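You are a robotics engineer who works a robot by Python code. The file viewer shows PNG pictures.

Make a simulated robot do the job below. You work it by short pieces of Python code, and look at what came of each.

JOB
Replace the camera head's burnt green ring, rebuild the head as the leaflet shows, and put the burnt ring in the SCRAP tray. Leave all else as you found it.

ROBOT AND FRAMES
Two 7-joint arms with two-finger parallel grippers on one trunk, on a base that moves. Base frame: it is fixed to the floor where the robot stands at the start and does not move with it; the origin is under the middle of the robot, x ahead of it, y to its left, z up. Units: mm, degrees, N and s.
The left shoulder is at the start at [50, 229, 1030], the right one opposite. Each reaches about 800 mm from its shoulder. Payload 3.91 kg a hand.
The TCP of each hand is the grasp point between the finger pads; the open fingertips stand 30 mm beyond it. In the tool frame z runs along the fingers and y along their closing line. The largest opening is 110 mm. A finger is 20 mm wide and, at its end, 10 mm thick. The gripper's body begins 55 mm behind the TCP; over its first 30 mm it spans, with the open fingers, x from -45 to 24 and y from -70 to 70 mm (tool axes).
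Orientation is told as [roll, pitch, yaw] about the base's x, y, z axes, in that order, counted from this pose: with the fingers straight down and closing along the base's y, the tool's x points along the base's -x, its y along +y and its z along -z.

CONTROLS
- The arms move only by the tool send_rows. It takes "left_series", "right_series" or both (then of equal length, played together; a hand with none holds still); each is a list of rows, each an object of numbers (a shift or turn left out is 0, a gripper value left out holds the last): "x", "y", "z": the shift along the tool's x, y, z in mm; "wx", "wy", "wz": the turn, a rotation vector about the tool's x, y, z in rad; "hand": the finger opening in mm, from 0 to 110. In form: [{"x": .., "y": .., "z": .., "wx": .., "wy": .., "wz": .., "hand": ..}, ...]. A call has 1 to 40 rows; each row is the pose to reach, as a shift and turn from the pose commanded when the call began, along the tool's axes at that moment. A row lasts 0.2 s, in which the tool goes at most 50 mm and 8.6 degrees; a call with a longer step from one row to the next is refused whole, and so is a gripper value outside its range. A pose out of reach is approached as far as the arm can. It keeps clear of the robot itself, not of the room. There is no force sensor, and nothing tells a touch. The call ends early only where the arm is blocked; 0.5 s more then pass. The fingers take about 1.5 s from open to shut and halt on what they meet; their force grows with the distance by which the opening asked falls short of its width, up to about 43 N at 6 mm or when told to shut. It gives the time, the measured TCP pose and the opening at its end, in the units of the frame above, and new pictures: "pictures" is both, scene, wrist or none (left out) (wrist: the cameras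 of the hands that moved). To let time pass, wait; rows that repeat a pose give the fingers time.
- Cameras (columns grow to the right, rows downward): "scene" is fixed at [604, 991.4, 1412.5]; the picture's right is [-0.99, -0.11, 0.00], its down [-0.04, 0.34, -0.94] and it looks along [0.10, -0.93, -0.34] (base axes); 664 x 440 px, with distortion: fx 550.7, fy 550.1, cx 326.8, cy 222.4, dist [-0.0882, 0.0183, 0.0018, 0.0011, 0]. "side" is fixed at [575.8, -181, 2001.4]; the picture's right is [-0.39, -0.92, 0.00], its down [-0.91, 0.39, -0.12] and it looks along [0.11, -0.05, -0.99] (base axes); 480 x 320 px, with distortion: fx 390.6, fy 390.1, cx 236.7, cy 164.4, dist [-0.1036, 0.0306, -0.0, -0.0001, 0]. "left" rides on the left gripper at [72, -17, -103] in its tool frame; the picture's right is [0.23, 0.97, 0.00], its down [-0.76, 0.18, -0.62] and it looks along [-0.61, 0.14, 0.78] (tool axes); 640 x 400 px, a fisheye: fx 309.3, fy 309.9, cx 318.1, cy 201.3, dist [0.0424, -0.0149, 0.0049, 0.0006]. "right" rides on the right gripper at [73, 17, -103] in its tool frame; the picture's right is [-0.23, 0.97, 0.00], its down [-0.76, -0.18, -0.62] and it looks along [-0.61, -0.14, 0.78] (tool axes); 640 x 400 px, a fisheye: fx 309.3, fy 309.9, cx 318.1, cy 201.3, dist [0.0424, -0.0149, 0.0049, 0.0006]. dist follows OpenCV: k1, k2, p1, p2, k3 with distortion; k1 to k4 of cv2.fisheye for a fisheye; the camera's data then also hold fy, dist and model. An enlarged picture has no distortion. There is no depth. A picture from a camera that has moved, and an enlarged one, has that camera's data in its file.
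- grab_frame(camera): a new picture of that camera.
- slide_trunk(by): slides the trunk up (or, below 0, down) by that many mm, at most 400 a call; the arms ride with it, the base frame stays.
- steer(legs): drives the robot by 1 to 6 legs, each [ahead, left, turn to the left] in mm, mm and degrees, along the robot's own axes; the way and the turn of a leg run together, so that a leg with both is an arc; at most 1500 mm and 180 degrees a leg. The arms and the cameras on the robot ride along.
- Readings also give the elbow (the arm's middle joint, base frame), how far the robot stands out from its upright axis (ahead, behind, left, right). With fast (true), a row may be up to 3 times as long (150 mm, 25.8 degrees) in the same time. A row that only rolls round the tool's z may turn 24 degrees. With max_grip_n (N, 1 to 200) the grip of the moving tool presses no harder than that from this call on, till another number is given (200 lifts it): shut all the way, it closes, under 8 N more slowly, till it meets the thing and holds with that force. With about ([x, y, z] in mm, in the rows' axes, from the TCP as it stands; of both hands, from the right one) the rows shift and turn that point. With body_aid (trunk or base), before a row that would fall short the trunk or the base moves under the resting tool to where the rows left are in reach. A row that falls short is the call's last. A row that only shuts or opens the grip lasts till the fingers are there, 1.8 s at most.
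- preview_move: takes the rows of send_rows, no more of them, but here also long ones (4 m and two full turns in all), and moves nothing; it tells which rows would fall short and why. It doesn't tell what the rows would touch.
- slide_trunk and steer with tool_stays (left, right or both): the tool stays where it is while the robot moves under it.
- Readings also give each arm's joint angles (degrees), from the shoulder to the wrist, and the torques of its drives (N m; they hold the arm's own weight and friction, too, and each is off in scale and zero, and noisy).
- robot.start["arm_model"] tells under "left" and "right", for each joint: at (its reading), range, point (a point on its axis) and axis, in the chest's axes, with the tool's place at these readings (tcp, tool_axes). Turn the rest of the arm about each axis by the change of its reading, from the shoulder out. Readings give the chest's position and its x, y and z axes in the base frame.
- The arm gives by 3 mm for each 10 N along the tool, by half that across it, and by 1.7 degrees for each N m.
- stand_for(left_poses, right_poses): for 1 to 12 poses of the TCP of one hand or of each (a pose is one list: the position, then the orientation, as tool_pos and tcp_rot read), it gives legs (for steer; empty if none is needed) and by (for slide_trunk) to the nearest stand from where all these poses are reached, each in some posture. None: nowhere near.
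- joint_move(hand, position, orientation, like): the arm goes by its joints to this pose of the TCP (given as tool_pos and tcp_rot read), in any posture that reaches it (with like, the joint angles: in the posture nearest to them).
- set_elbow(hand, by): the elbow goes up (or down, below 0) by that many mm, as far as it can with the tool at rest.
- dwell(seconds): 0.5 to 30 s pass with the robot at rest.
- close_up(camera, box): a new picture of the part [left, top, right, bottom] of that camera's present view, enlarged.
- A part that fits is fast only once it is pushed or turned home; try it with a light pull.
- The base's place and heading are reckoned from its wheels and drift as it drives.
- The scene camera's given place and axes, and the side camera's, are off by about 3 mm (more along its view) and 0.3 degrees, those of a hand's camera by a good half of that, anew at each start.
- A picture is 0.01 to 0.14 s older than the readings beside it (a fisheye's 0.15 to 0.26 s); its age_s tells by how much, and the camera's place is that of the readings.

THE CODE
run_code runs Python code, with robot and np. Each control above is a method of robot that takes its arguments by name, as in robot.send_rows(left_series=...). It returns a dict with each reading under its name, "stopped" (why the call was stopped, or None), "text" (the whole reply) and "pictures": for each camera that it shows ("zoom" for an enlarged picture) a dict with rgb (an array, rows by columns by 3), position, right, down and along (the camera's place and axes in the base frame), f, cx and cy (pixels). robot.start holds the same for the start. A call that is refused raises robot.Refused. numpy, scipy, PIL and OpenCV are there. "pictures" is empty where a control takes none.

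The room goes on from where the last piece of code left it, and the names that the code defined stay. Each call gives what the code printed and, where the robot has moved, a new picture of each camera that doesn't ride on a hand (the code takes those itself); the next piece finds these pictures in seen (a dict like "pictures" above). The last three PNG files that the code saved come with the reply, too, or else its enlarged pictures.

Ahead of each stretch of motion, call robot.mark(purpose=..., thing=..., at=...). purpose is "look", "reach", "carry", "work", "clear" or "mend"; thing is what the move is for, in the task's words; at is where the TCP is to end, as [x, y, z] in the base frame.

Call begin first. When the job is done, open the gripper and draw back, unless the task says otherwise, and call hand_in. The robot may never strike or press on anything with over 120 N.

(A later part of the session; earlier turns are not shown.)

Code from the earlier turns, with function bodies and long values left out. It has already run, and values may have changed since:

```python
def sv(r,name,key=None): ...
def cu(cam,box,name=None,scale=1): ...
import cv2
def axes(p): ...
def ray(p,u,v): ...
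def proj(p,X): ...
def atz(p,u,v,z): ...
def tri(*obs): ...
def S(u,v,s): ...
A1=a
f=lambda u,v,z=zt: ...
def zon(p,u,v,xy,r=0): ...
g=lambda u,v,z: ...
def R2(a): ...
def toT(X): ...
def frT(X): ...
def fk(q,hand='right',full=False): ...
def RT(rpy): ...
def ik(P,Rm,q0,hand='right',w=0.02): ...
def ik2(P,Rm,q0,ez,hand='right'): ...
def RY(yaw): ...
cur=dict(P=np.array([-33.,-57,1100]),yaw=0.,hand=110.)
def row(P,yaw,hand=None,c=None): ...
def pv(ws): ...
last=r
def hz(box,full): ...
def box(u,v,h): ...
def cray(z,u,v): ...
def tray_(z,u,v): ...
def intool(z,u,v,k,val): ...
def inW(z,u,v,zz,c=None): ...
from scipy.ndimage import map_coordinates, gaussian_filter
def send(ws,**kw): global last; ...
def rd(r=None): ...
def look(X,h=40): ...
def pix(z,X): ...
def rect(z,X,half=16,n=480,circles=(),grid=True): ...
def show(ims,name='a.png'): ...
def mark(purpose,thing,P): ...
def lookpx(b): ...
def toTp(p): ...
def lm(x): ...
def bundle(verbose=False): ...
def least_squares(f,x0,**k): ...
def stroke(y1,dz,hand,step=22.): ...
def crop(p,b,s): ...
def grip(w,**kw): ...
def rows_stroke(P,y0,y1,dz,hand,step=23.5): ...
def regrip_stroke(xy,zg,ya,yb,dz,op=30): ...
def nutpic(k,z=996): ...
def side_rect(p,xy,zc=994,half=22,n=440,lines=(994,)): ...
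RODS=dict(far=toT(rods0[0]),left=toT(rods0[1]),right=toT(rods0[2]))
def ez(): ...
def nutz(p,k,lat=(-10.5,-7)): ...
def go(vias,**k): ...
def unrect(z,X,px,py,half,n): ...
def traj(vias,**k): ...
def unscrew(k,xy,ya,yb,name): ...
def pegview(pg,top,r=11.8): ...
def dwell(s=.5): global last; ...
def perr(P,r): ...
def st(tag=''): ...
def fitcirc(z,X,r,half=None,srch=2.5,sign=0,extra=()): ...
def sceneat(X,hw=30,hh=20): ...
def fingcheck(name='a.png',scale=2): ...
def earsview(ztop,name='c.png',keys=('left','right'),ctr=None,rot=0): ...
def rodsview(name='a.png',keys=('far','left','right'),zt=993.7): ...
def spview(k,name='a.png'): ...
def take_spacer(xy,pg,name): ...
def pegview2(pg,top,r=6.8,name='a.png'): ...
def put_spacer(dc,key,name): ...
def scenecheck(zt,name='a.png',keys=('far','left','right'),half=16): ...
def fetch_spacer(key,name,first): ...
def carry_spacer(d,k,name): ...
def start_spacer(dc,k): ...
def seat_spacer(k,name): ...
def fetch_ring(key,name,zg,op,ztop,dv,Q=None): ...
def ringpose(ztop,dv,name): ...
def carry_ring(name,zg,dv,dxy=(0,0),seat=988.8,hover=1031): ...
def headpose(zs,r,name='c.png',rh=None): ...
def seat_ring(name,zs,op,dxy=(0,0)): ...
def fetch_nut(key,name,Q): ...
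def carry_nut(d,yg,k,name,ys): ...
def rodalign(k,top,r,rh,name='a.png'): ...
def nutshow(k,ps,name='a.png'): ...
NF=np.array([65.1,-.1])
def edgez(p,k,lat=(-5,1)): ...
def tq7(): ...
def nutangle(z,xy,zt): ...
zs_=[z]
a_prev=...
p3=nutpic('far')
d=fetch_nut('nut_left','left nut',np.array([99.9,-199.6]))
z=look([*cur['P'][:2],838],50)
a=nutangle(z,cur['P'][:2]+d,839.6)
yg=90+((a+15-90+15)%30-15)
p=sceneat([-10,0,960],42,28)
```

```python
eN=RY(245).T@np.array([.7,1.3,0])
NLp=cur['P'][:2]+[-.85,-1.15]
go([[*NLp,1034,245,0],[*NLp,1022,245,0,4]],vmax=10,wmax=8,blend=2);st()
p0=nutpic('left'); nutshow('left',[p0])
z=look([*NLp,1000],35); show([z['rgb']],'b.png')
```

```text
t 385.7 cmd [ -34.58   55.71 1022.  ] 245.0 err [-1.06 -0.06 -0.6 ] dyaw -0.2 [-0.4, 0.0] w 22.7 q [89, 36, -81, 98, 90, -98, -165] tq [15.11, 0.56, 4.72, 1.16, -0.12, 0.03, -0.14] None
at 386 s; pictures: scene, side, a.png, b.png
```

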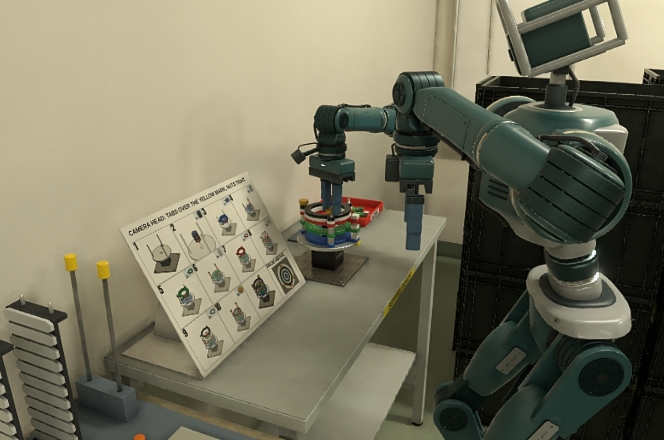

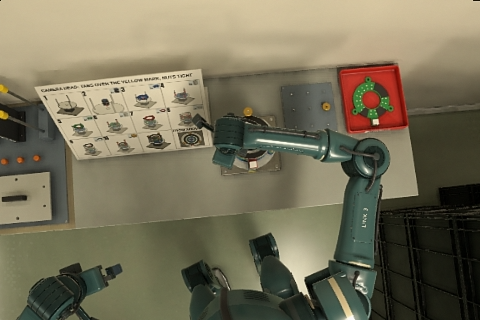

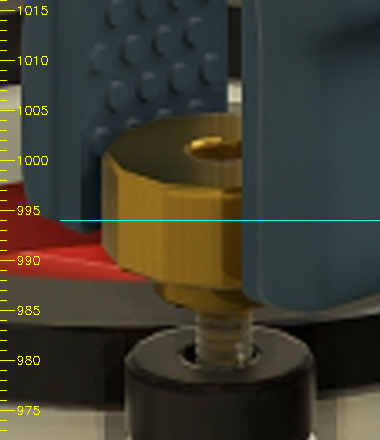

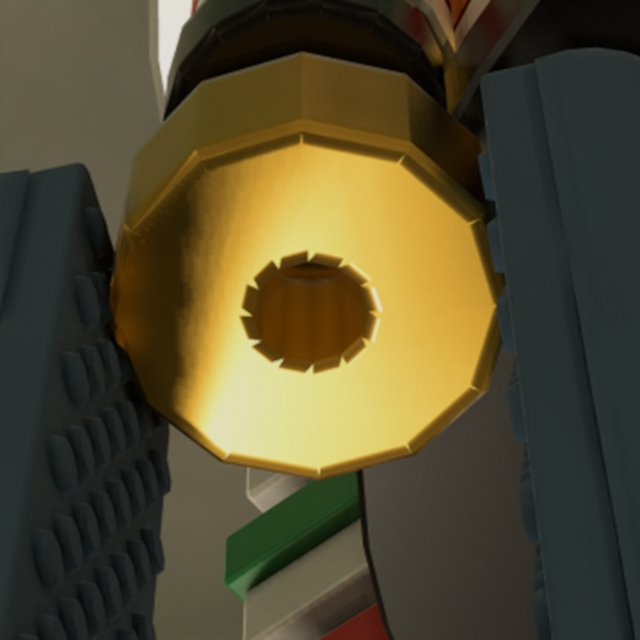

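```python
def first_stroke(e,zp,ya,yb):
    P=cur['P'].copy(); ax=P[:2]+(RY(ya)@e)[:2]
    ws=[[*P[:2],P[2]+(zp-P[2])*s,ya,0] for s in (.35,.75,1)]
    st_=rows_stroke([*P[:2],zp],ya,yb,-.92,0)
    try: send(ws+[[*(ax-(RY(w[3])@e)[:2]),w[2],w[3],0] for w in st_])
    except robot.Refused as ex:
        print(ex); send(ws+[[*(ax-(RY(w[3])@e)[:2]),w[2],w[3],0] for w in rows_stroke([*P[:2],zp],ya,yb+40,-.8,0,step=8.4)])
    return ax
mark('work','left nut',[*NLp,1014.5])
ax=first_stroke(eN,1017.5,245,-85);st();print(ax)
p1=nutpic('left'); nutshow('left',[p0,p1]); print(edgez(p1,'left'))
z=look([*ax,997],35); show([rect(z,[*cur['P'][:2],997],half=16,n=560,circles=(3.3,11.8))],'b.png')
```

```text
t 389.9 cmd [ -33.84   55.53 1016.58] -85.0 err [-1.03 -1.    1.92] dyaw -0.1 [0.0, -0.1] w 22.7 q [87, 36, -80, 98, 89, -98, 164] tq [13.28, -1.09, 4.49, 1.26, 0.19, 0.32, -0.11] None
[-33.88  57.01]
[(1000.67, 7.6), (997.87, 9.9), (995.98, 14.4), (995.43, 2.8), (993.4, 8.9), (992.74, 8.2), (992.15, 6.4), (983.52, 8.0), (981.34, 10.7), (980.5, 3.1), (979.97, 3.2), (979.17, 4.1), (978.45, 2.3)]
at 390 s; pictures: scene, side, a.png, b.png
```

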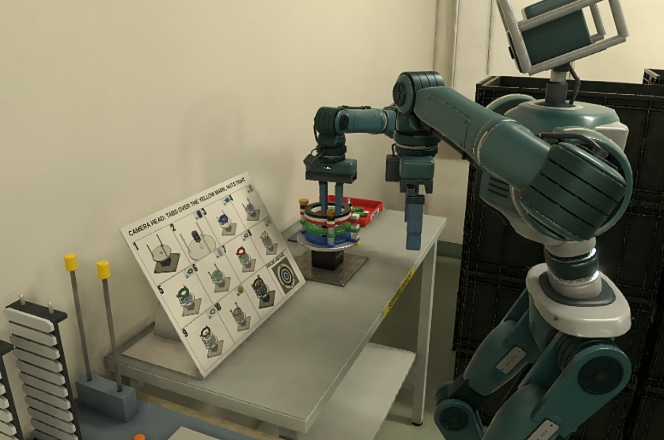

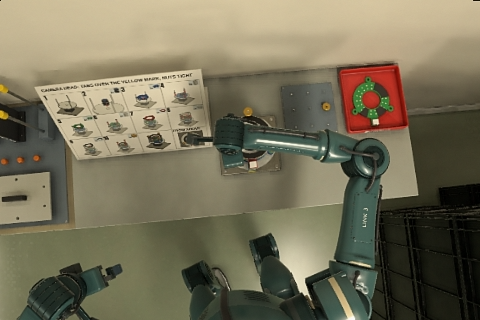

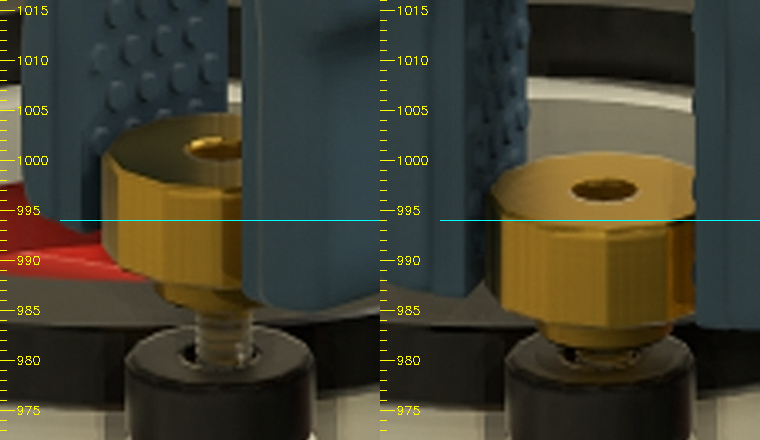

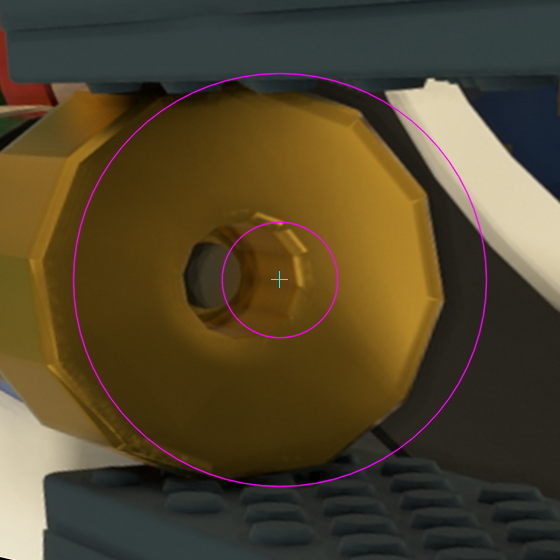

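```python
def regrip_stroke(xy,zg,ya,yb,dz,op=30):
    P=cur['P'].copy(); y=cur['yaw']; Q=np.array([*xy,zg])
    back=[[*(P+(Q-P)*(w[3]-y)/(ya-y)),w[3],op] for w in rows_stroke(P,y,ya,0,op)]
    send([[*P,y,op]]+back)
    return send([[*Q,ya,0]]+rows_stroke(Q,ya,yb,dz,0))
NL=np.array([-33.9,57.2]); ps=[p1]
for i in range(3):
    regrip_stroke(NL,1017.5-.92*i,245,-85,-.92);st(); ps.append(nutpic('left'))
    if last['stopped'] or abs(tq7()+.17)>.2: break
nutshow('left',ps)
for p in ps+[A1]: print(edgez(p,'left'))
z=look([*NL,994],35); print('corner angle',nutangle(z,NL,994.3))
```

```text
t 398.1 cmd [ -33.9    57.2  1016.58] -85.0 err [-0.74  1.91 -0.88] dyaw -0.0 [0.0, 0.0] w 22.4 q [87, 36, -81, 98, 89, -98, 165] tq [14.7, 0.16, 4.5, 0.52, -0.15, -0.16, -0.15] None
 t 406.3 cmd [ -33.9    57.2  1015.66] -85.0 err [-0.32  0.26  0.44] dyaw -0.1 [-0.1, 0.0] w 21.1 q [88, 36, -81, 98, 90, -98, 165] tq [14.62, -1.08, 5.16, 0.98, 0.07, 0.34, -0.11] None
 t 414.6 cmd [ -33.9    57.2  1014.74] -85.0 err [-0.07 -1.24 -0.34] dyaw 0.1 [-0.1, 0.3] w 22.6 q [87, 36, -81, 98, 89, -98, 164] tq [13.65, 0.48, 4.25, 1.03, -0.09, -0.01, -0.13] None
[(1000.67, 7.6), (997.87, 9.9), (995.98, 14.4), (995.43, 2.8), (993.4, 8.9), (992.74, 8.2), (992.15, 6.4), (983.52, 8.0), (981.34, 10.7), (980.5, 3.1), (979.97, 3.2), (979.17, 4.1), (978.45, 2.3)]
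[(999.76, 8.5), (996.69, 11.9), (995.15, 13.9), (992.46, 9.8), (991.92, 8.4), (991.24, 5.7), (982.66, 8.3), (980.39, 7.0), (979.81, 7.4), (979.05, 4.1)]
[(998.92, 7.3), (996.11, 10.6), (995.71, 9.5), (994.16, 17.3), (993.65, 3.9), (991.54, 8.6), (990.93, 11.7), (990.35, 8.2), (981.63, 10.8), (979.5, 5.0), (978.76, 2.2)]
[(999.24, 1.5), (998.64, 20.1), (997.96, 25.8), (997.28, 2.5), (994.89, 12.2), (994.01, 13.4), (993.01, 3.8), (990.63, 10.0), (990.02, 9.4), (989.39, 8.5), (980.61, 14.1), (978.71, 1.7), (978.14, 2.3)]
[(999.06, 4.3), (998.45, 25.6), (997.72, 20.9), (996.99, 3.7), (995.28, 7.3), (994.57, 13.5), (993.86, 7.0), (992.63, 3.2), (990.49, 3.9), (989.83, 6.6), (989.13, 11.8), (980.61, 7.7), (978.16, 9.3)]
corner angle 26.535378
at 415 s; pictures: scene, side, a.png
```

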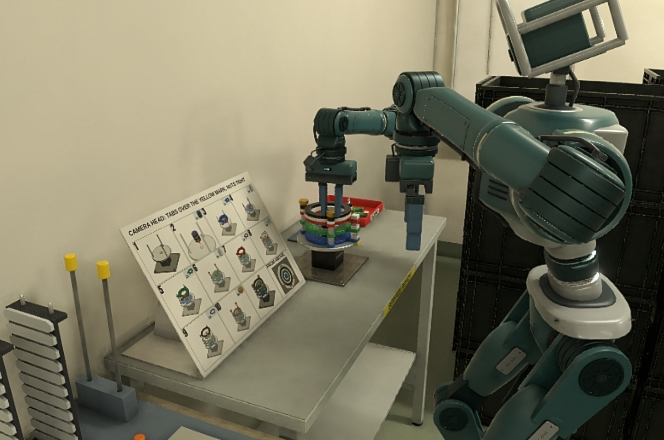

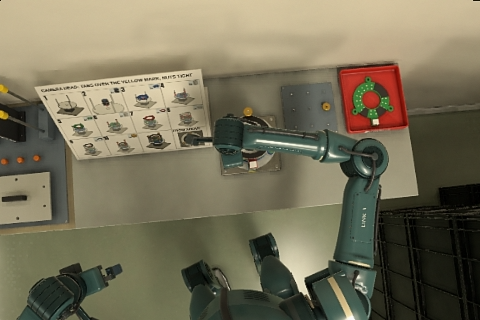

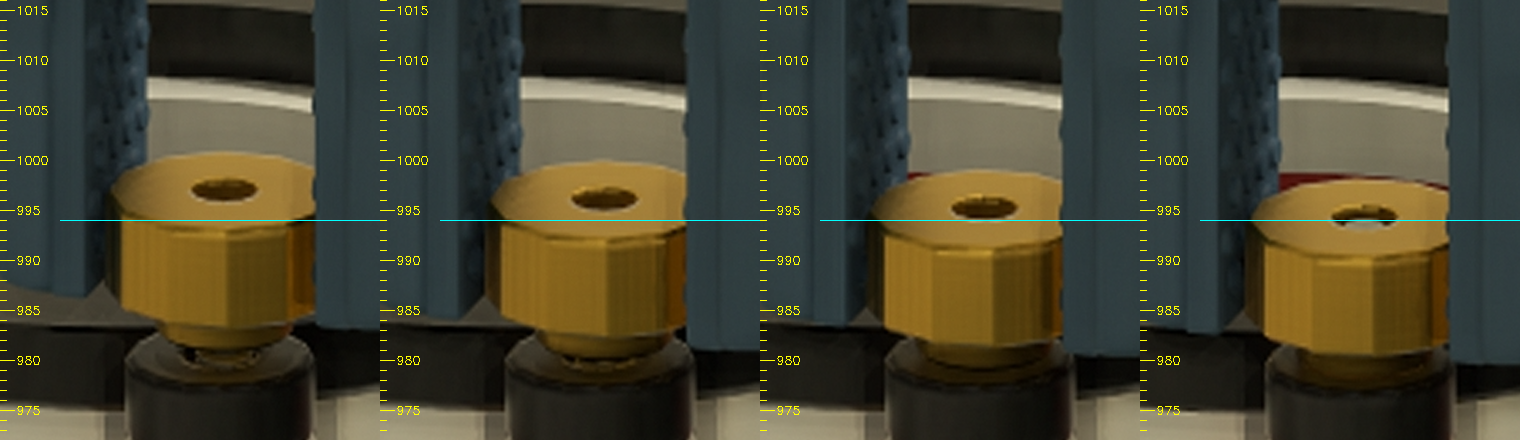

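```python
def finish(xy,ya,first,ymin):
    regrip_stroke(xy,1014.7,ya,ya-first,-first/360);st()
    z=look([*xy,994],35); a_prev=nutangle(z,xy,994); zs_=[z]; print('corner %.1f'%a_prev)
    while cur['yaw']-15>=ymin and not last['stopped'] and abs(tq7()+.16)<.5:
        y=cur['yaw']; send([[*cur['P'],y-8,0],[*cur['P'],y-15,0]]);st()
        z=look([*xy,994],35); zs_.append(z); a=nutangle(z,xy,994); turned=(a_prev-a+7.5)%30-7.5; a_prev=a; print('nut turned %.1f of 15'%turned)
        if turned<9: break
    show([rect(z,[*xy,994],half=16,n=300) for z in zs_[-6:]],'a.png')
finish(NL,190,180,-85)
p3=nutpic('left'); print(edgez(p3,'left')); nutshow('left',[p3],'b.png')
```

```text
t 420.7 cmd [ -33.9   57.2 1014.2] 10.0 err [-0.78 -0.3   0.9 ] dyaw 0.2 [0.0, 0.1] w 22.5 q [87, 36, -81, 98, 89, -98, 69] tq [15.01, -0.3, 4.99, 0.28, -0.34, 0.12, -0.11] None
corner 19.4
 t 421.4 cmd [ -33.9   57.2 1014.2] -5.0 err [ 0.48 -0.64 -0.8 ] dyaw 1.2 [-0.3, 0.3] w 21.4 q [87, 36, -80, 98, 89, -98, 83] tq [14.69, 0.11, 5.24, 0.19, -0.11, 0.07, 0.3] None
nut turned -1.6 of 15
[]
at 421 s; pictures: scene, side, a.png, b.png
```

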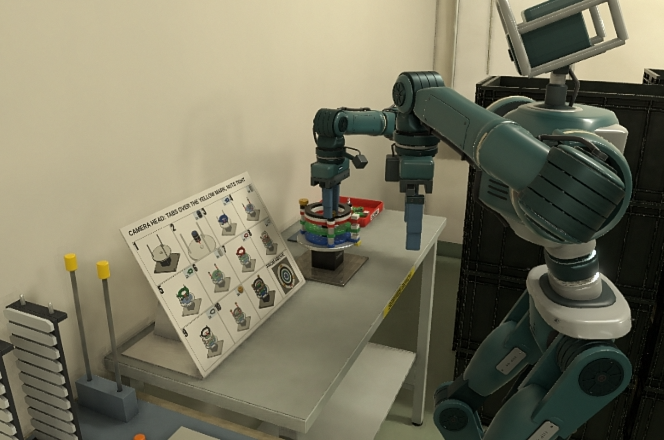

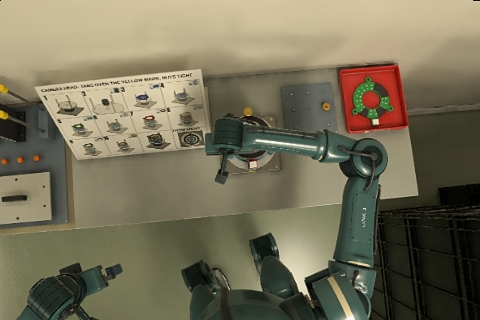

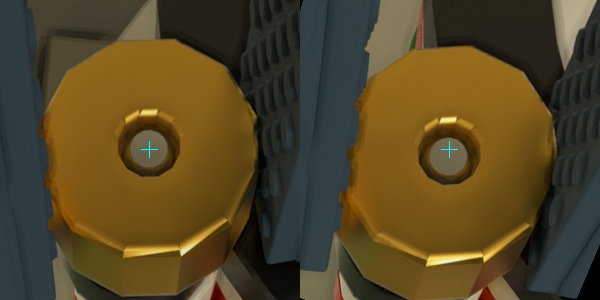

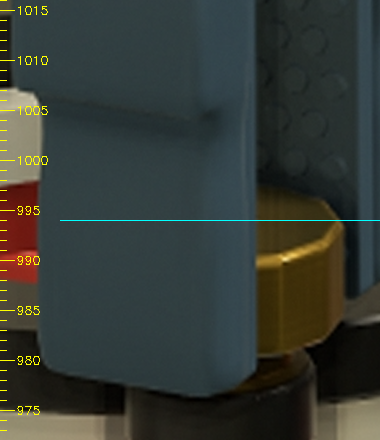

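```python
mark('clear','left nut',[*NL,1050]); grip(31)
d=fetch_nut('nut_right','right nut',np.array([99.9,-250.3]))
z=look([*cur['P'][:2],838],50); a=nutangle(z,cur['P'][:2]+d,839.6); yg=90+((a+15-90+15)%30-15); print(a,yg)
pl=nutpic('left'); pf=nutpic('far')
print('left now',edgez(pl,'left')); print('left was',edgez(A1,'left')); print('far now',edgez(pf,'far')); print('far was',edgez(A1,'far'))
show([side_rect(pl,RODS['left']),side_rect(A1,RODS['left']),side_rect(pf,RODS['far']),side_rect(A1,RODS['far'])],'b.png')
```

```text
t 425.8 cmd [  99.9 -250.3  860. ] 90.0 err [-0.77 -1.46  0.2 ] dyaw -0.2 [0.3, -0.1] w 31.3 q [73, 60, -85, 67, 86, -77, -66] tq [13.06, 3.67, 4.23, 1.12, -0.16, -0.02, -0.11] None
nut-tcp [-0.4   1.35] 3.2803999398628862
8.867725 83.86772
left now [(998.4, 27.1), (997.69, 22.6), (995.16, 4.5), (994.49, 14.0), (993.93, 6.4), (993.26, 4.7), (992.67, 4.1), (990.36, 2.5), (989.94, 3.7), (989.27, 7.6), (980.31, 12.3), (978.37, 2.2)]
left was [(999.06, 4.3), (998.45, 25.6), (997.72, 20.9), (996.99, 3.7), (995.28, 7.3), (994.57, 13.5), (993.86, 7.0), (992.63, 3.2), (990.49, 3.9), (989.83, 6.6), (989.13, 11.8), (980.61, 7.7), (978.16, 9.3)]
far now [(996.95, 8.7), (994.67, 6.2), (994.06, 9.1), (992.72, 3.9), (992.31, 3.2), (990.18, 2.8), (988.99, 8.6), (980.35, 8.2), (978.06, 4.3)]
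far was [(997.31, 8.0), (995.24, 6.5), (994.49, 12.5), (993.83, 7.8), (992.75, 3.5), (990.98, 2.8), (990.29, 6.3), (989.49, 12.2), (981.66, 2.1), (980.87, 10.7), (978.49, 8.2)]
at 426 s; pictures: scene, side, a.png, b.png
```

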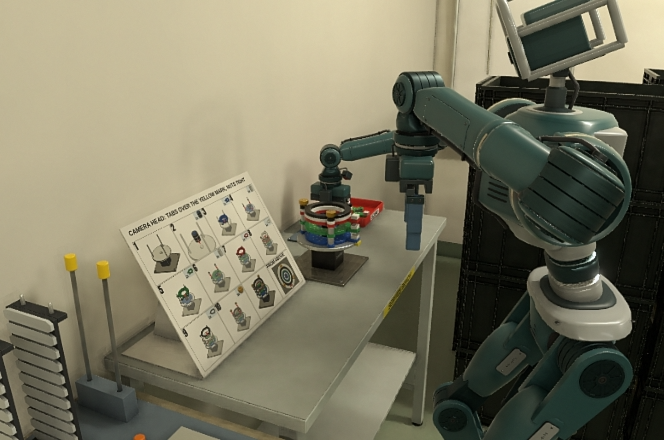

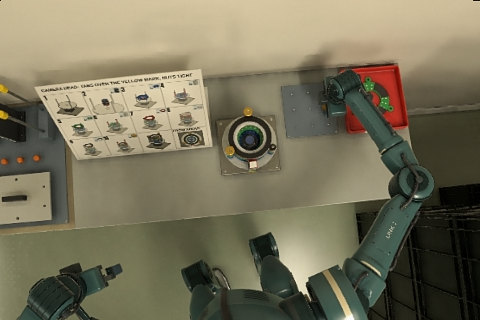

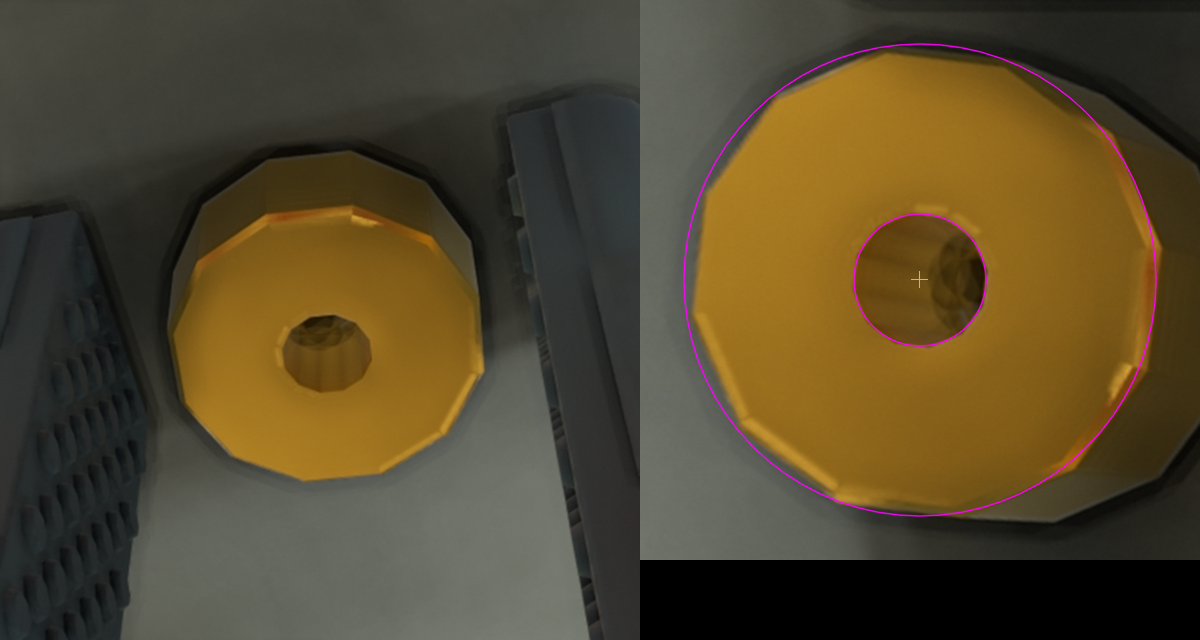

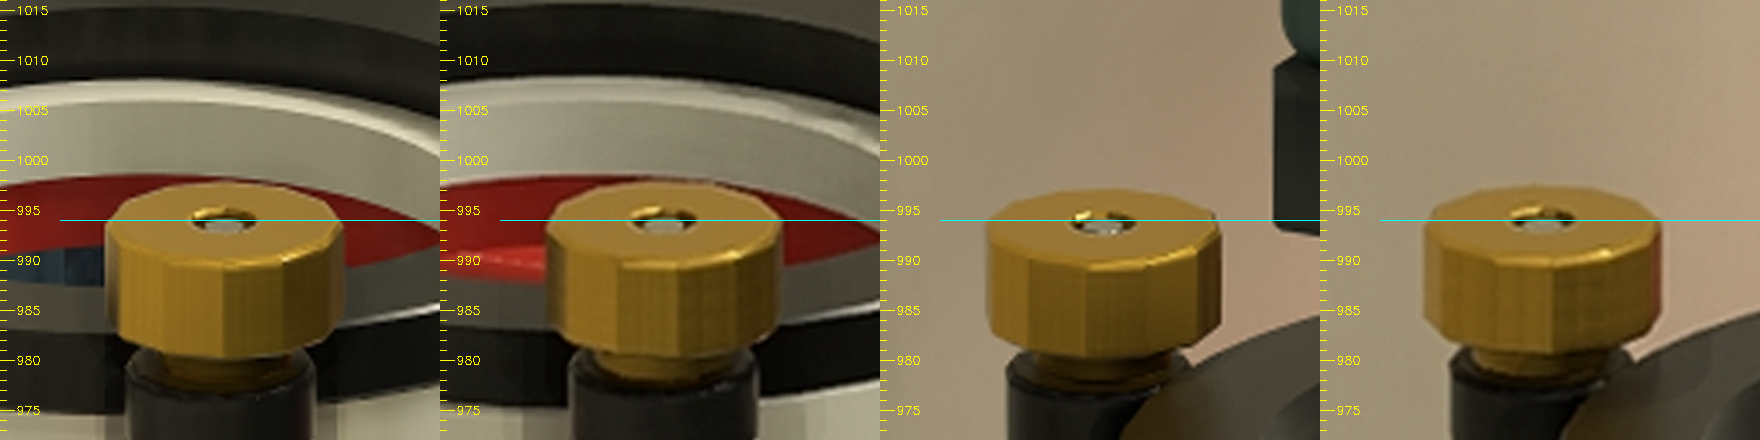

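```python
A2=cu('scene',[295,190,365,255])
ims=[]
for k in ('far','left','right'):
    for p in (A2,A1): ims.append(side_rect(p,RODS[k],zc=952,half=48,n=960,lines=())[:,340:620])
show(ims,'b.png')
def edges(p,k,z0,z1,lat=(-4,4)):
    im=side_rect(p,RODS[k],zc=952,half=48,n=960,lines=()).astype(float); s=gaussian_filter(im[:,int(480+lat[0]*10):int(480+lat[1]*10)].mean(1),(2,0))
    g=np.linalg.norm(np.gradient(s,axis=0),axis=1); z=952-(np.arange(960)-479.5)/10
    from scipy.signal import find_peaks
    return [round(float(z[i]-(g[i-1]-g[i+1])/(2*(g[i-1]-2*g[i]+g[i+1]))/10),2) for i in find_peaks(g,height=4)[0] if z0<z[i]<z1]
for k in ('far','left'):
    print(k,'now',edges(A2,k,905,983,(-6,0) if k=='far' else (-4,4))); print(k,'was',edges(A1,k,905,983,(-6,0) if k=='far' else (-4,4)))
```

```text
far now [980.74, 978.43, 968.83, 967.88, 961.57, 953.37, 952.47, 936.23, 927.45, 910.59]
far was [980.96, 978.55, 969.57, 968.85, 961.63, 953.55, 936.66, 927.53, 910.77]
left now [980.44, 978.15, 968.46, 967.67, 961.24, 960.38, 953.96, 953.16, 952.41, 936.03, 935.16, 927.9, 927.09, 926.43, 910.29, 909.16]
left was [980.47, 978.12, 969.17, 967.58, 961.21, 960.35, 953.89, 953.12, 952.41, 936.36, 927.14, 926.45, 910.44, 909.65, 909.16]
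at 426 s; pictures: b.png
```

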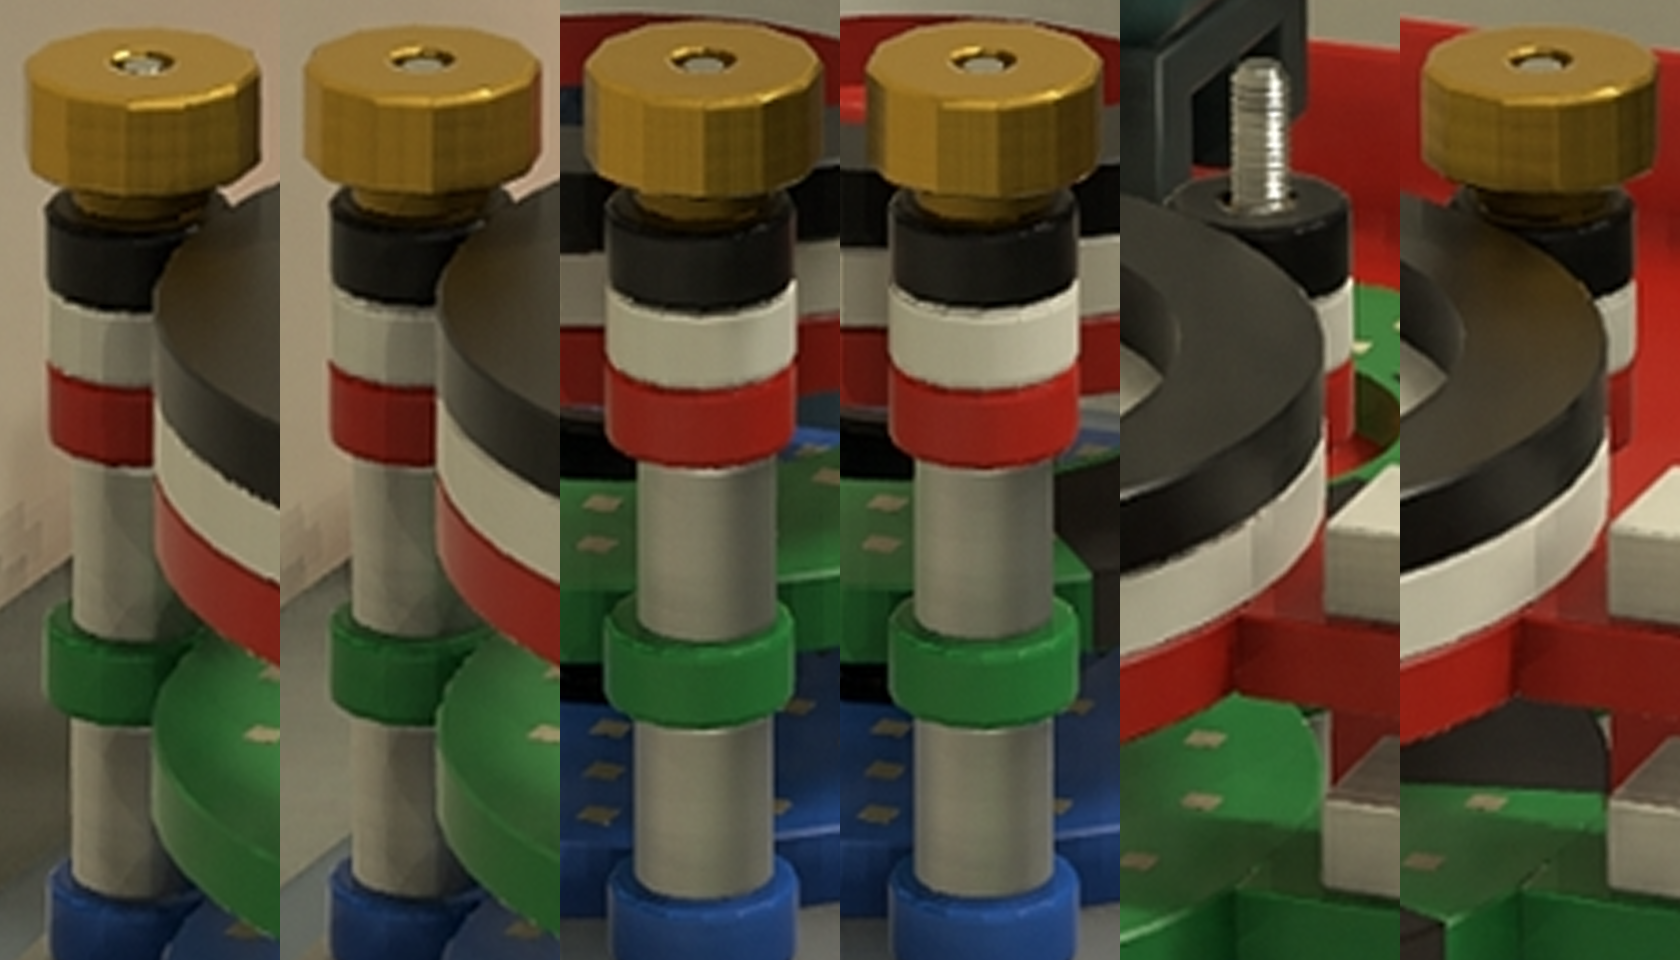

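```python
dc=carry_nut(np.array([-.3,1.2]),83.5,'right','right nut',230)
```

```text
t 426.5 cmd [  99.6 -249.1  860. ] 83.5 err [ 0.19 -2.14  0.2 ] dyaw 0.1 [0.2, -0.1] w 21.2 q [72, 60, -85, 67, 86, -77, -60] tq [12.38, 2.94, 3.56, 0.88, 0.05, -0.04, -0.23] None
 t 432.2 cmd [ -33.57  -57.46 1055.  ] 230.0 err [-0.15 -0.68 -0.8 ] dyaw -0.2 [-0.1, -0.1] w 21.2 q [91, 55, -76, 107, 95, -104, -159] tq [12.41, 0.03, 4.68, 0.55, -0.13, 0.06, -0.13] None
tip-tcp [0.   0.25] 5.52 part-tcp [-0.15  0.25] 4.37 corr [0.15 0.  ]
at 432 s; pictures: scene, side, a.png
```

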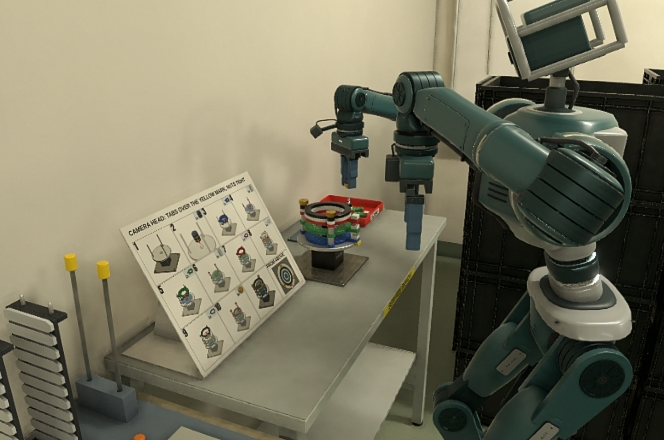

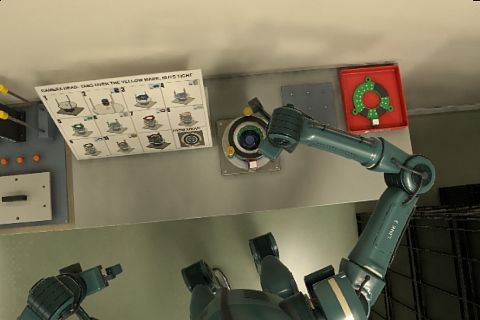

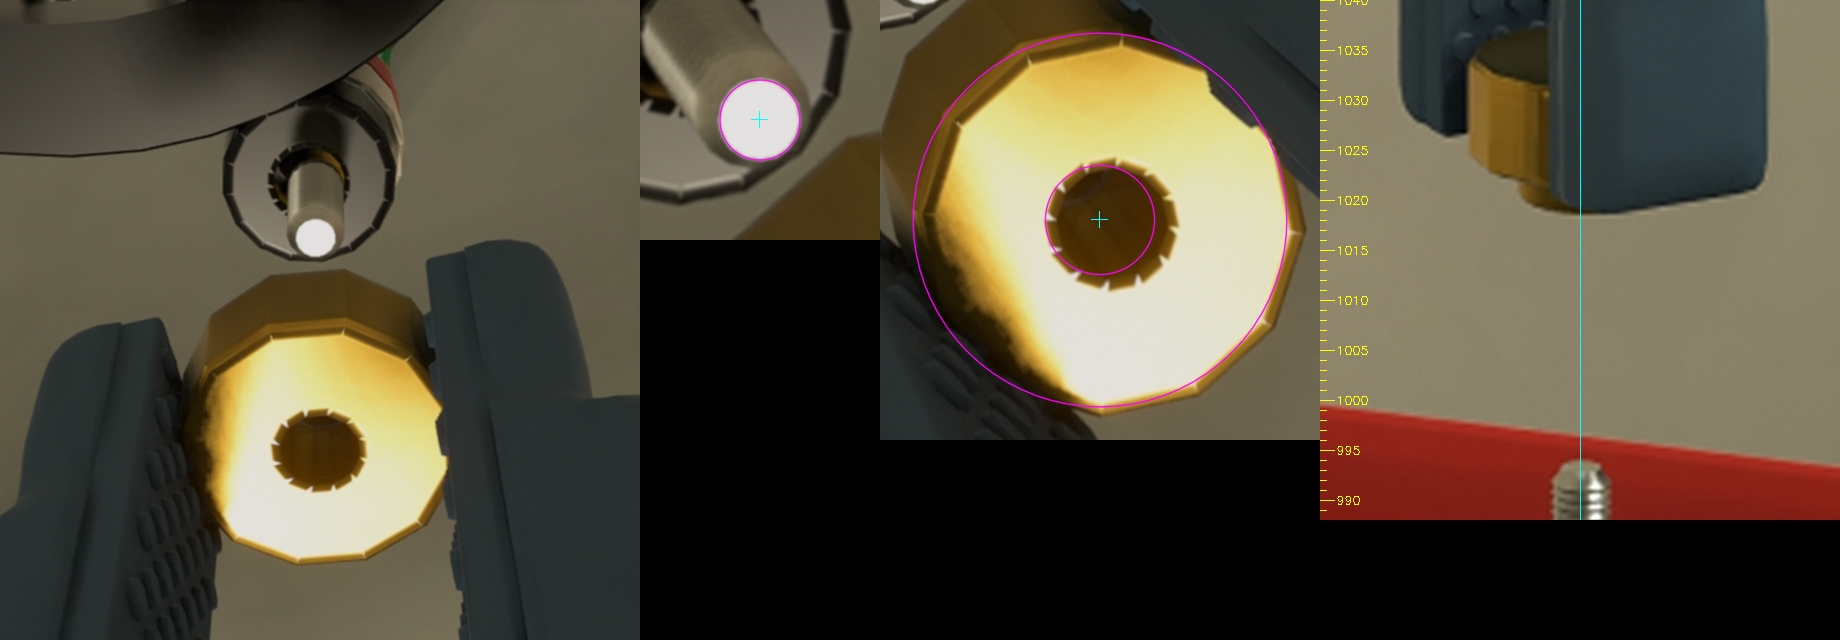

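```python
eN=RY(230).T@np.array([-.4,-.55,0])
NRp=cur['P'][:2]+[.3,.65]
go([[*NRp,1034,230,0],[*NRp,1022,230,0,4]],vmax=10,wmax=8,blend=2);st()
p0=nutpic('right'); nutshow('right',[p0])
```

```text
t 433.8 cmd [ -33.27  -56.81 1022.  ] 230.0 err [-1.47 -0.07 -0.3 ] dyaw -0.2 [-0.1, -0.1] w 21.2 q [87, 56, -79, 109, 92, -99, -160] tq [12.33, 0.72, 4.66, 0.98, -0.08, 0.04, -0.19] None
at 434 s; pictures: scene, side, a.png
```

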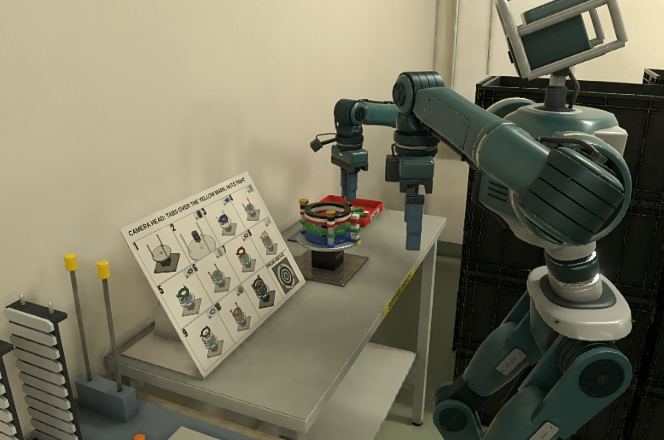

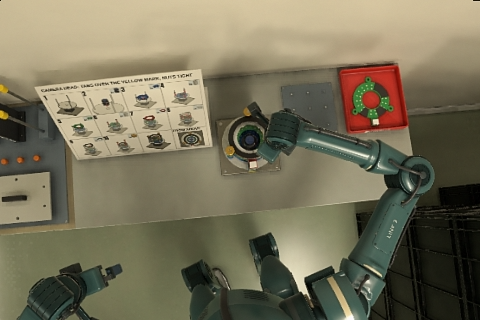

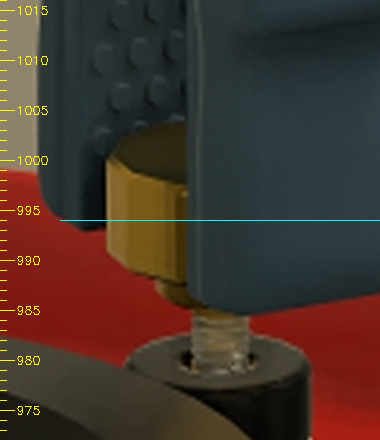

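```python
mark('work','right nut',[*NRp,1014.5])
ax=first_stroke(eN,1017.9,230,-100);st();print(ax)
p1=nutpic('right'); e1=edgez(p1,'right'); print(e1); ps=[p1]
NRr=np.array([-33.6,-57.2])
low=[z for z,g in e1 if 982.8<z<984.3]
if low and max(low)<984.2 and not last['stopped']:
    for i in range(3):
        regrip_stroke(NRr,1017.6-.92*i,230,-100,-.92);st(); ps.append(nutpic('right'))
        if last['stopped'] or abs(tq7()+.17)>.2: break
nutshow('right',ps+[A1])
for p in ps[1:]+[A1]: print(edgez(p,'right'))
z=look([*NRr,994],35); print('corner angle',nutangle(z,NRr,994.3))
```

```text
t 438.1 cmd [ -33.6   -56.69 1016.98] -100.0 err [0.04 0.7  1.02] dyaw -0.2 [-0.1, -0.1] w 21.2 q [88, 56, -80, 109, 91, -98, 170] tq [10.72, -0.39, 3.98, 0.54, 0.0, -0.01, -0.11] None
[-33.67 -57.36]
[(1000.22, 9.8), (998.4, 2.2), (997.42, 12.7), (996.11, 14.9), (995.59, 2.4), (993.62, 4.9), (993.06, 9.0), (992.45, 9.9), (983.94, 12.5), (983.4, 2.6), (981.76, 2.3), (981.05, 6.4), (980.54, 1.9), (980.14, 4.1), (979.69, 2.1), (979.12, 5.8), (978.54, 5.3)]
 t 446.2 cmd [ -33.6   -57.2  1016.68] -100.0 err [ 0.64 -0.7  -1.18] dyaw -0.3 [0.0, 0.0] w 22.3 q [88, 56, -81, 109, 92, -98, 170] tq [12.37, -1.07, 4.67, 0.74, 0.25, 0.28, -0.17] None
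 t 454.3 cmd [ -33.6   -57.2  1015.76] -100.0 err [ 0.74 -0.35 -0.76] dyaw -0.2 [0.1, 0.1] w 22.6 q [88, 56, -80, 109, 91, -98, 170] tq [10.4, -0.07, 4.09, 0.54, 0.12, -0.05, -0.16] None
 t 462.5 cmd [ -33.6   -57.2  1014.84] -100.0 err [-0.49 -0.11 -0.34] dyaw 0.3 [0.0, 0.0] w 21.3 q [86, 56, -79, 109, 91, -98, 170] tq [13.53, 0.42, 5.32, 0.5, -0.15, 0.01, -0.11] None
[(999.35, 8.2), (997.31, 2.1), (996.53, 15.1), (995.2, 11.9), (994.48, 1.9), (992.75, 6.5), (992.19, 6.8), (991.48, 9.4), (983.02, 8.9), (982.3, 1.7), (980.68, 4.8), (980.11, 9.9), (979.14, 5.1), (978.57, 8.2)]
[(998.35, 9.6), (996.52, 3.0), (995.65, 12.6), (994.24, 16.2), (993.7, 3.2), (991.75, 7.0), (991.17, 10.6), (990.61, 9.5), (982.71, 1.7), (982.04, 9.9), (979.14, 9.4), (978.41, 5.2)]
[(997.55, 10.0), (994.67, 14.7), (993.87, 12.5), (993.04, 4.3), (990.86, 7.7), (990.31, 8.6), (989.61, 10.1), (980.89, 9.3), (978.76, 1.7), (978.21, 4.2)]
[(997.18, 6.0), (995.21, 4.6), (994.62, 12.9), (993.83, 8.3), (992.79, 3.2), (990.83, 2.5), (990.28, 3.2), (989.5, 13.5), (980.87, 10.3), (978.67, 2.1)]
corner angle 27.675606
at 462 s; pictures: scene, side, a.png
```

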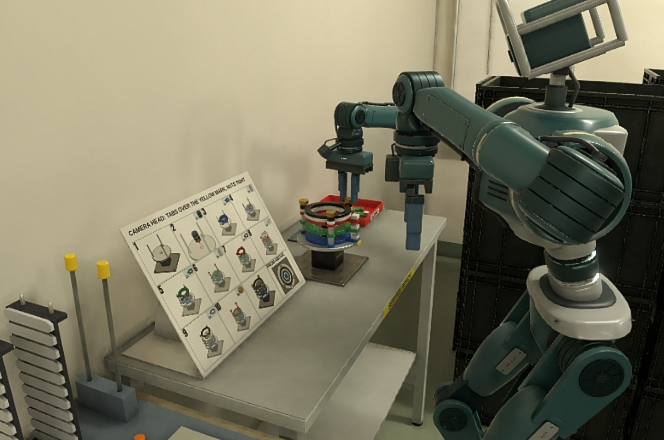

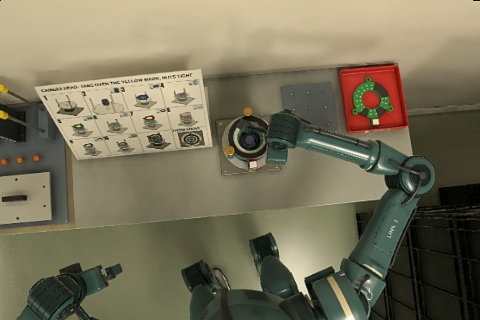

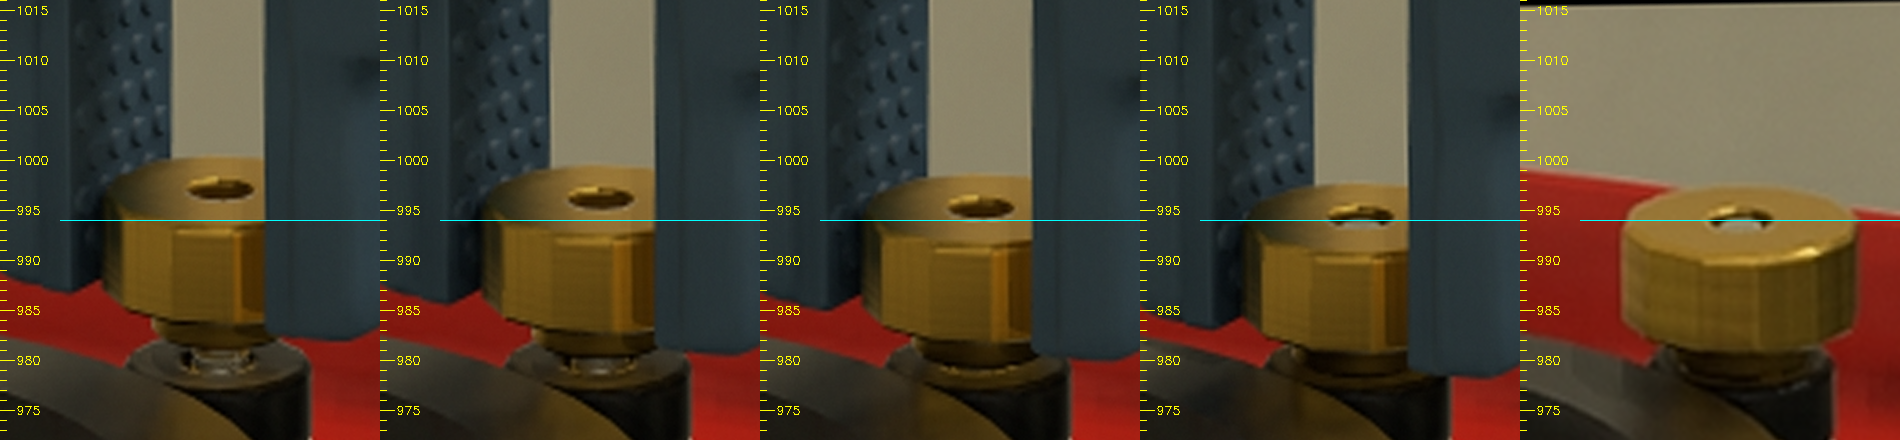

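```python
finish(NRr,162,95,-100)
p3=nutpic('right'); print(edgez(p3,'right')); nutshow('right',[p3],'b.png')
```

```text
t 468.0 cmd [ -33.6   -57.2  1014.44] 67.0 err [-0.42 -1.34 -0.14] dyaw -0.0 [0.1, -0.3] w 21.7 q [86, 56, -79, 109, 91, -98, 3] tq [11.78, -0.78, 4.81, 1.42, 0.23, 0.22, -0.05] None
corner 22.8
 t 468.9 cmd [ -33.6   -57.2  1014.44] 52.0 err [-0.54 -1.28 -0.24] dyaw 0.3 [0.1, -0.1] w 21.7 q [86, 56, -78, 109, 90, -98, 18] tq [12.46, -0.95, 4.98, 0.49, -0.08, 0.37, -0.06] None
nut turned 15.1 of 15
 t 469.7 cmd [ -33.6   -57.2  1014.44] 37.0 err [-0.57 -1.18 -0.24] dyaw 0.3 [0.1, -0.1] w 21.7 q [86, 56, -79, 109, 90, -98, 33] tq [11.98, -0.01, 4.66, 0.67, 0.08, 0.05, 0.0] None
nut turned 14.8 of 15
 t 470.4 cmd [ -33.6   -57.2  1014.44] 22.0 err [-0.73 -1.02 -0.24] dyaw 0.3 [0.2, -0.1] w 21.7 q [88, 56, -81, 109, 92, -98, 48] tq [12.29, 0.85, 4.9, 0.55, -0.08, 0.09, 0.02] None
nut turned 14.8 of 15
 t 471.1 cmd [ -33.6   -57.2  1014.44] 7.0 err [-0.76 -0.93 -0.34] dyaw 0.6 [0.2, -0.1] w 21.7 q [88, 56, -80, 109, 92, -98, 63] tq [12.53, -0.88, 4.82, 0.31, -0.04, 0.34, 0.04] None
nut turned 14.7 of 15
 t 471.8 cmd [ -33.6   -57.2  1014.44] -8.0 err [ 0.2  -0.31 -0.44] dyaw 0.6 [0.0, 0.0] w 21.7 q [88, 56, -80, 109, 91, -98, 78] tq [12.03, -0.32, 4.51, 0.75, 0.37, 0.39, 0.1] None
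nut turned 15.0 of 15
 t 472.6 cmd [ -33.6   -57.2  1014.44] -23.0 err [ 0.27 -0.19 -0.44] dyaw 0.7 [0.0, -0.1] w 21.7 q [88, 56, -80, 109, 91, -98, 93] tq [13.57, -0.73, 4.93, 0.82, 0.66, 0.01, 0.21] None
nut turned 15.1 of 15
 t 473.3 cmd [ -33.6   -57.2  1014.44] -38.0 err [-0.04  0.14 -0.44] dyaw 1.0 [-0.2, -0.1] w 22.2 q [87, 56, -80, 109, 91, -98, 107] tq [12.09, 0.81, 4.83, 0.27, -0.11, -0.04, 0.27] None
nut turned 15.4 of 15
 t 474.5 cmd [ -33.6   -57.2  1014.44] -53.0 err [ 0.3  -0.28 -0.54] dyaw 0.1 [-0.2, 0.0] w 22.9 q [87, 56, -80, 109, 91, -98, 123] tq [15.52, 2.11, 5.75, 0.58, -0.44, -0.19, -0.12] None
nut turned -3.7 of 15
[(997.0, 6.7), (994.47, 8.1), (993.76, 10.9), (992.73, 3.4), (990.37, 9.1), (989.69, 5.4), (989.12, 8.9), (980.53, 10.3), (978.38, 1.9)]
at 475 s; pictures: scene, side, a.png, b.png
```

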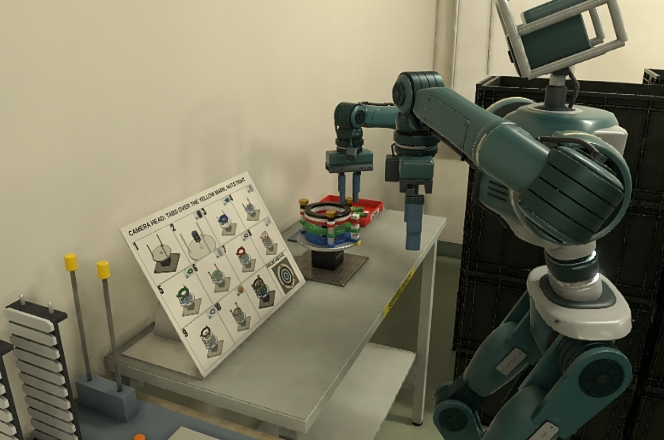

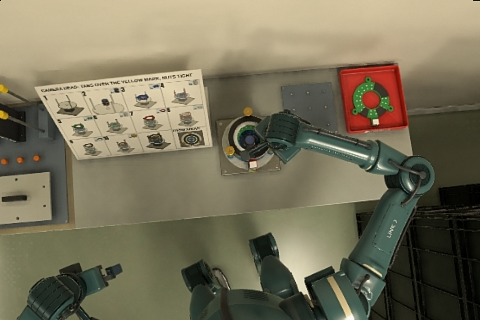

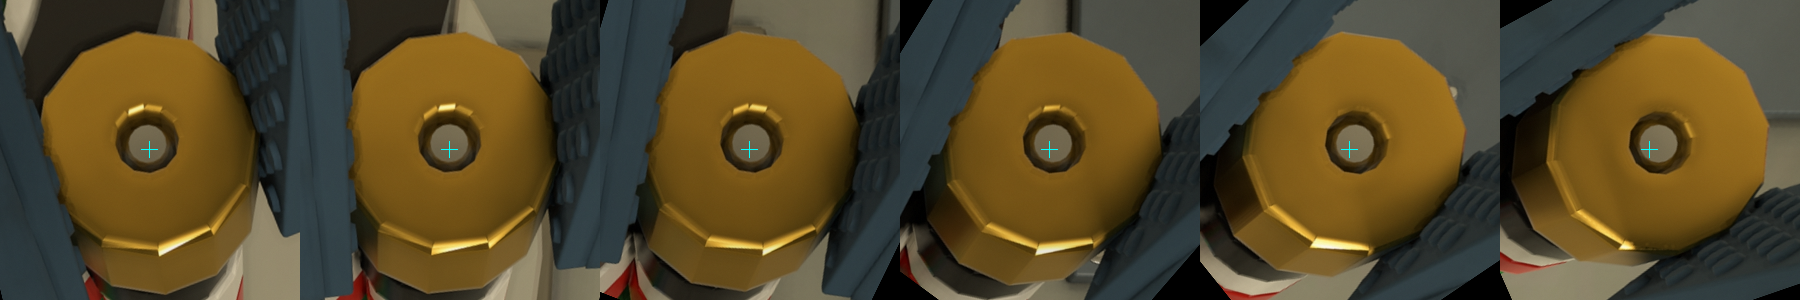

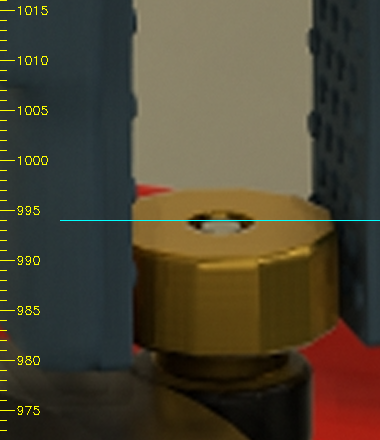

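```python
import inspect
print(cur)
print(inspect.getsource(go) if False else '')
try:
    print(st())
except Exception as e:
    print('st err',e)
cu('scene',[295,190,365,255],'a.png',2)
```

```text
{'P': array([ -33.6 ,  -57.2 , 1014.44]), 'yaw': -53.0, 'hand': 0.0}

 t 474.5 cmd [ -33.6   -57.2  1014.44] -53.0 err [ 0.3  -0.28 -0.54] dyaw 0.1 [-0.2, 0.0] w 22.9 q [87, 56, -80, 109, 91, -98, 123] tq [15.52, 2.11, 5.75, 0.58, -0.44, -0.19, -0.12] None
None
at 475 s; pictures: a.png
```

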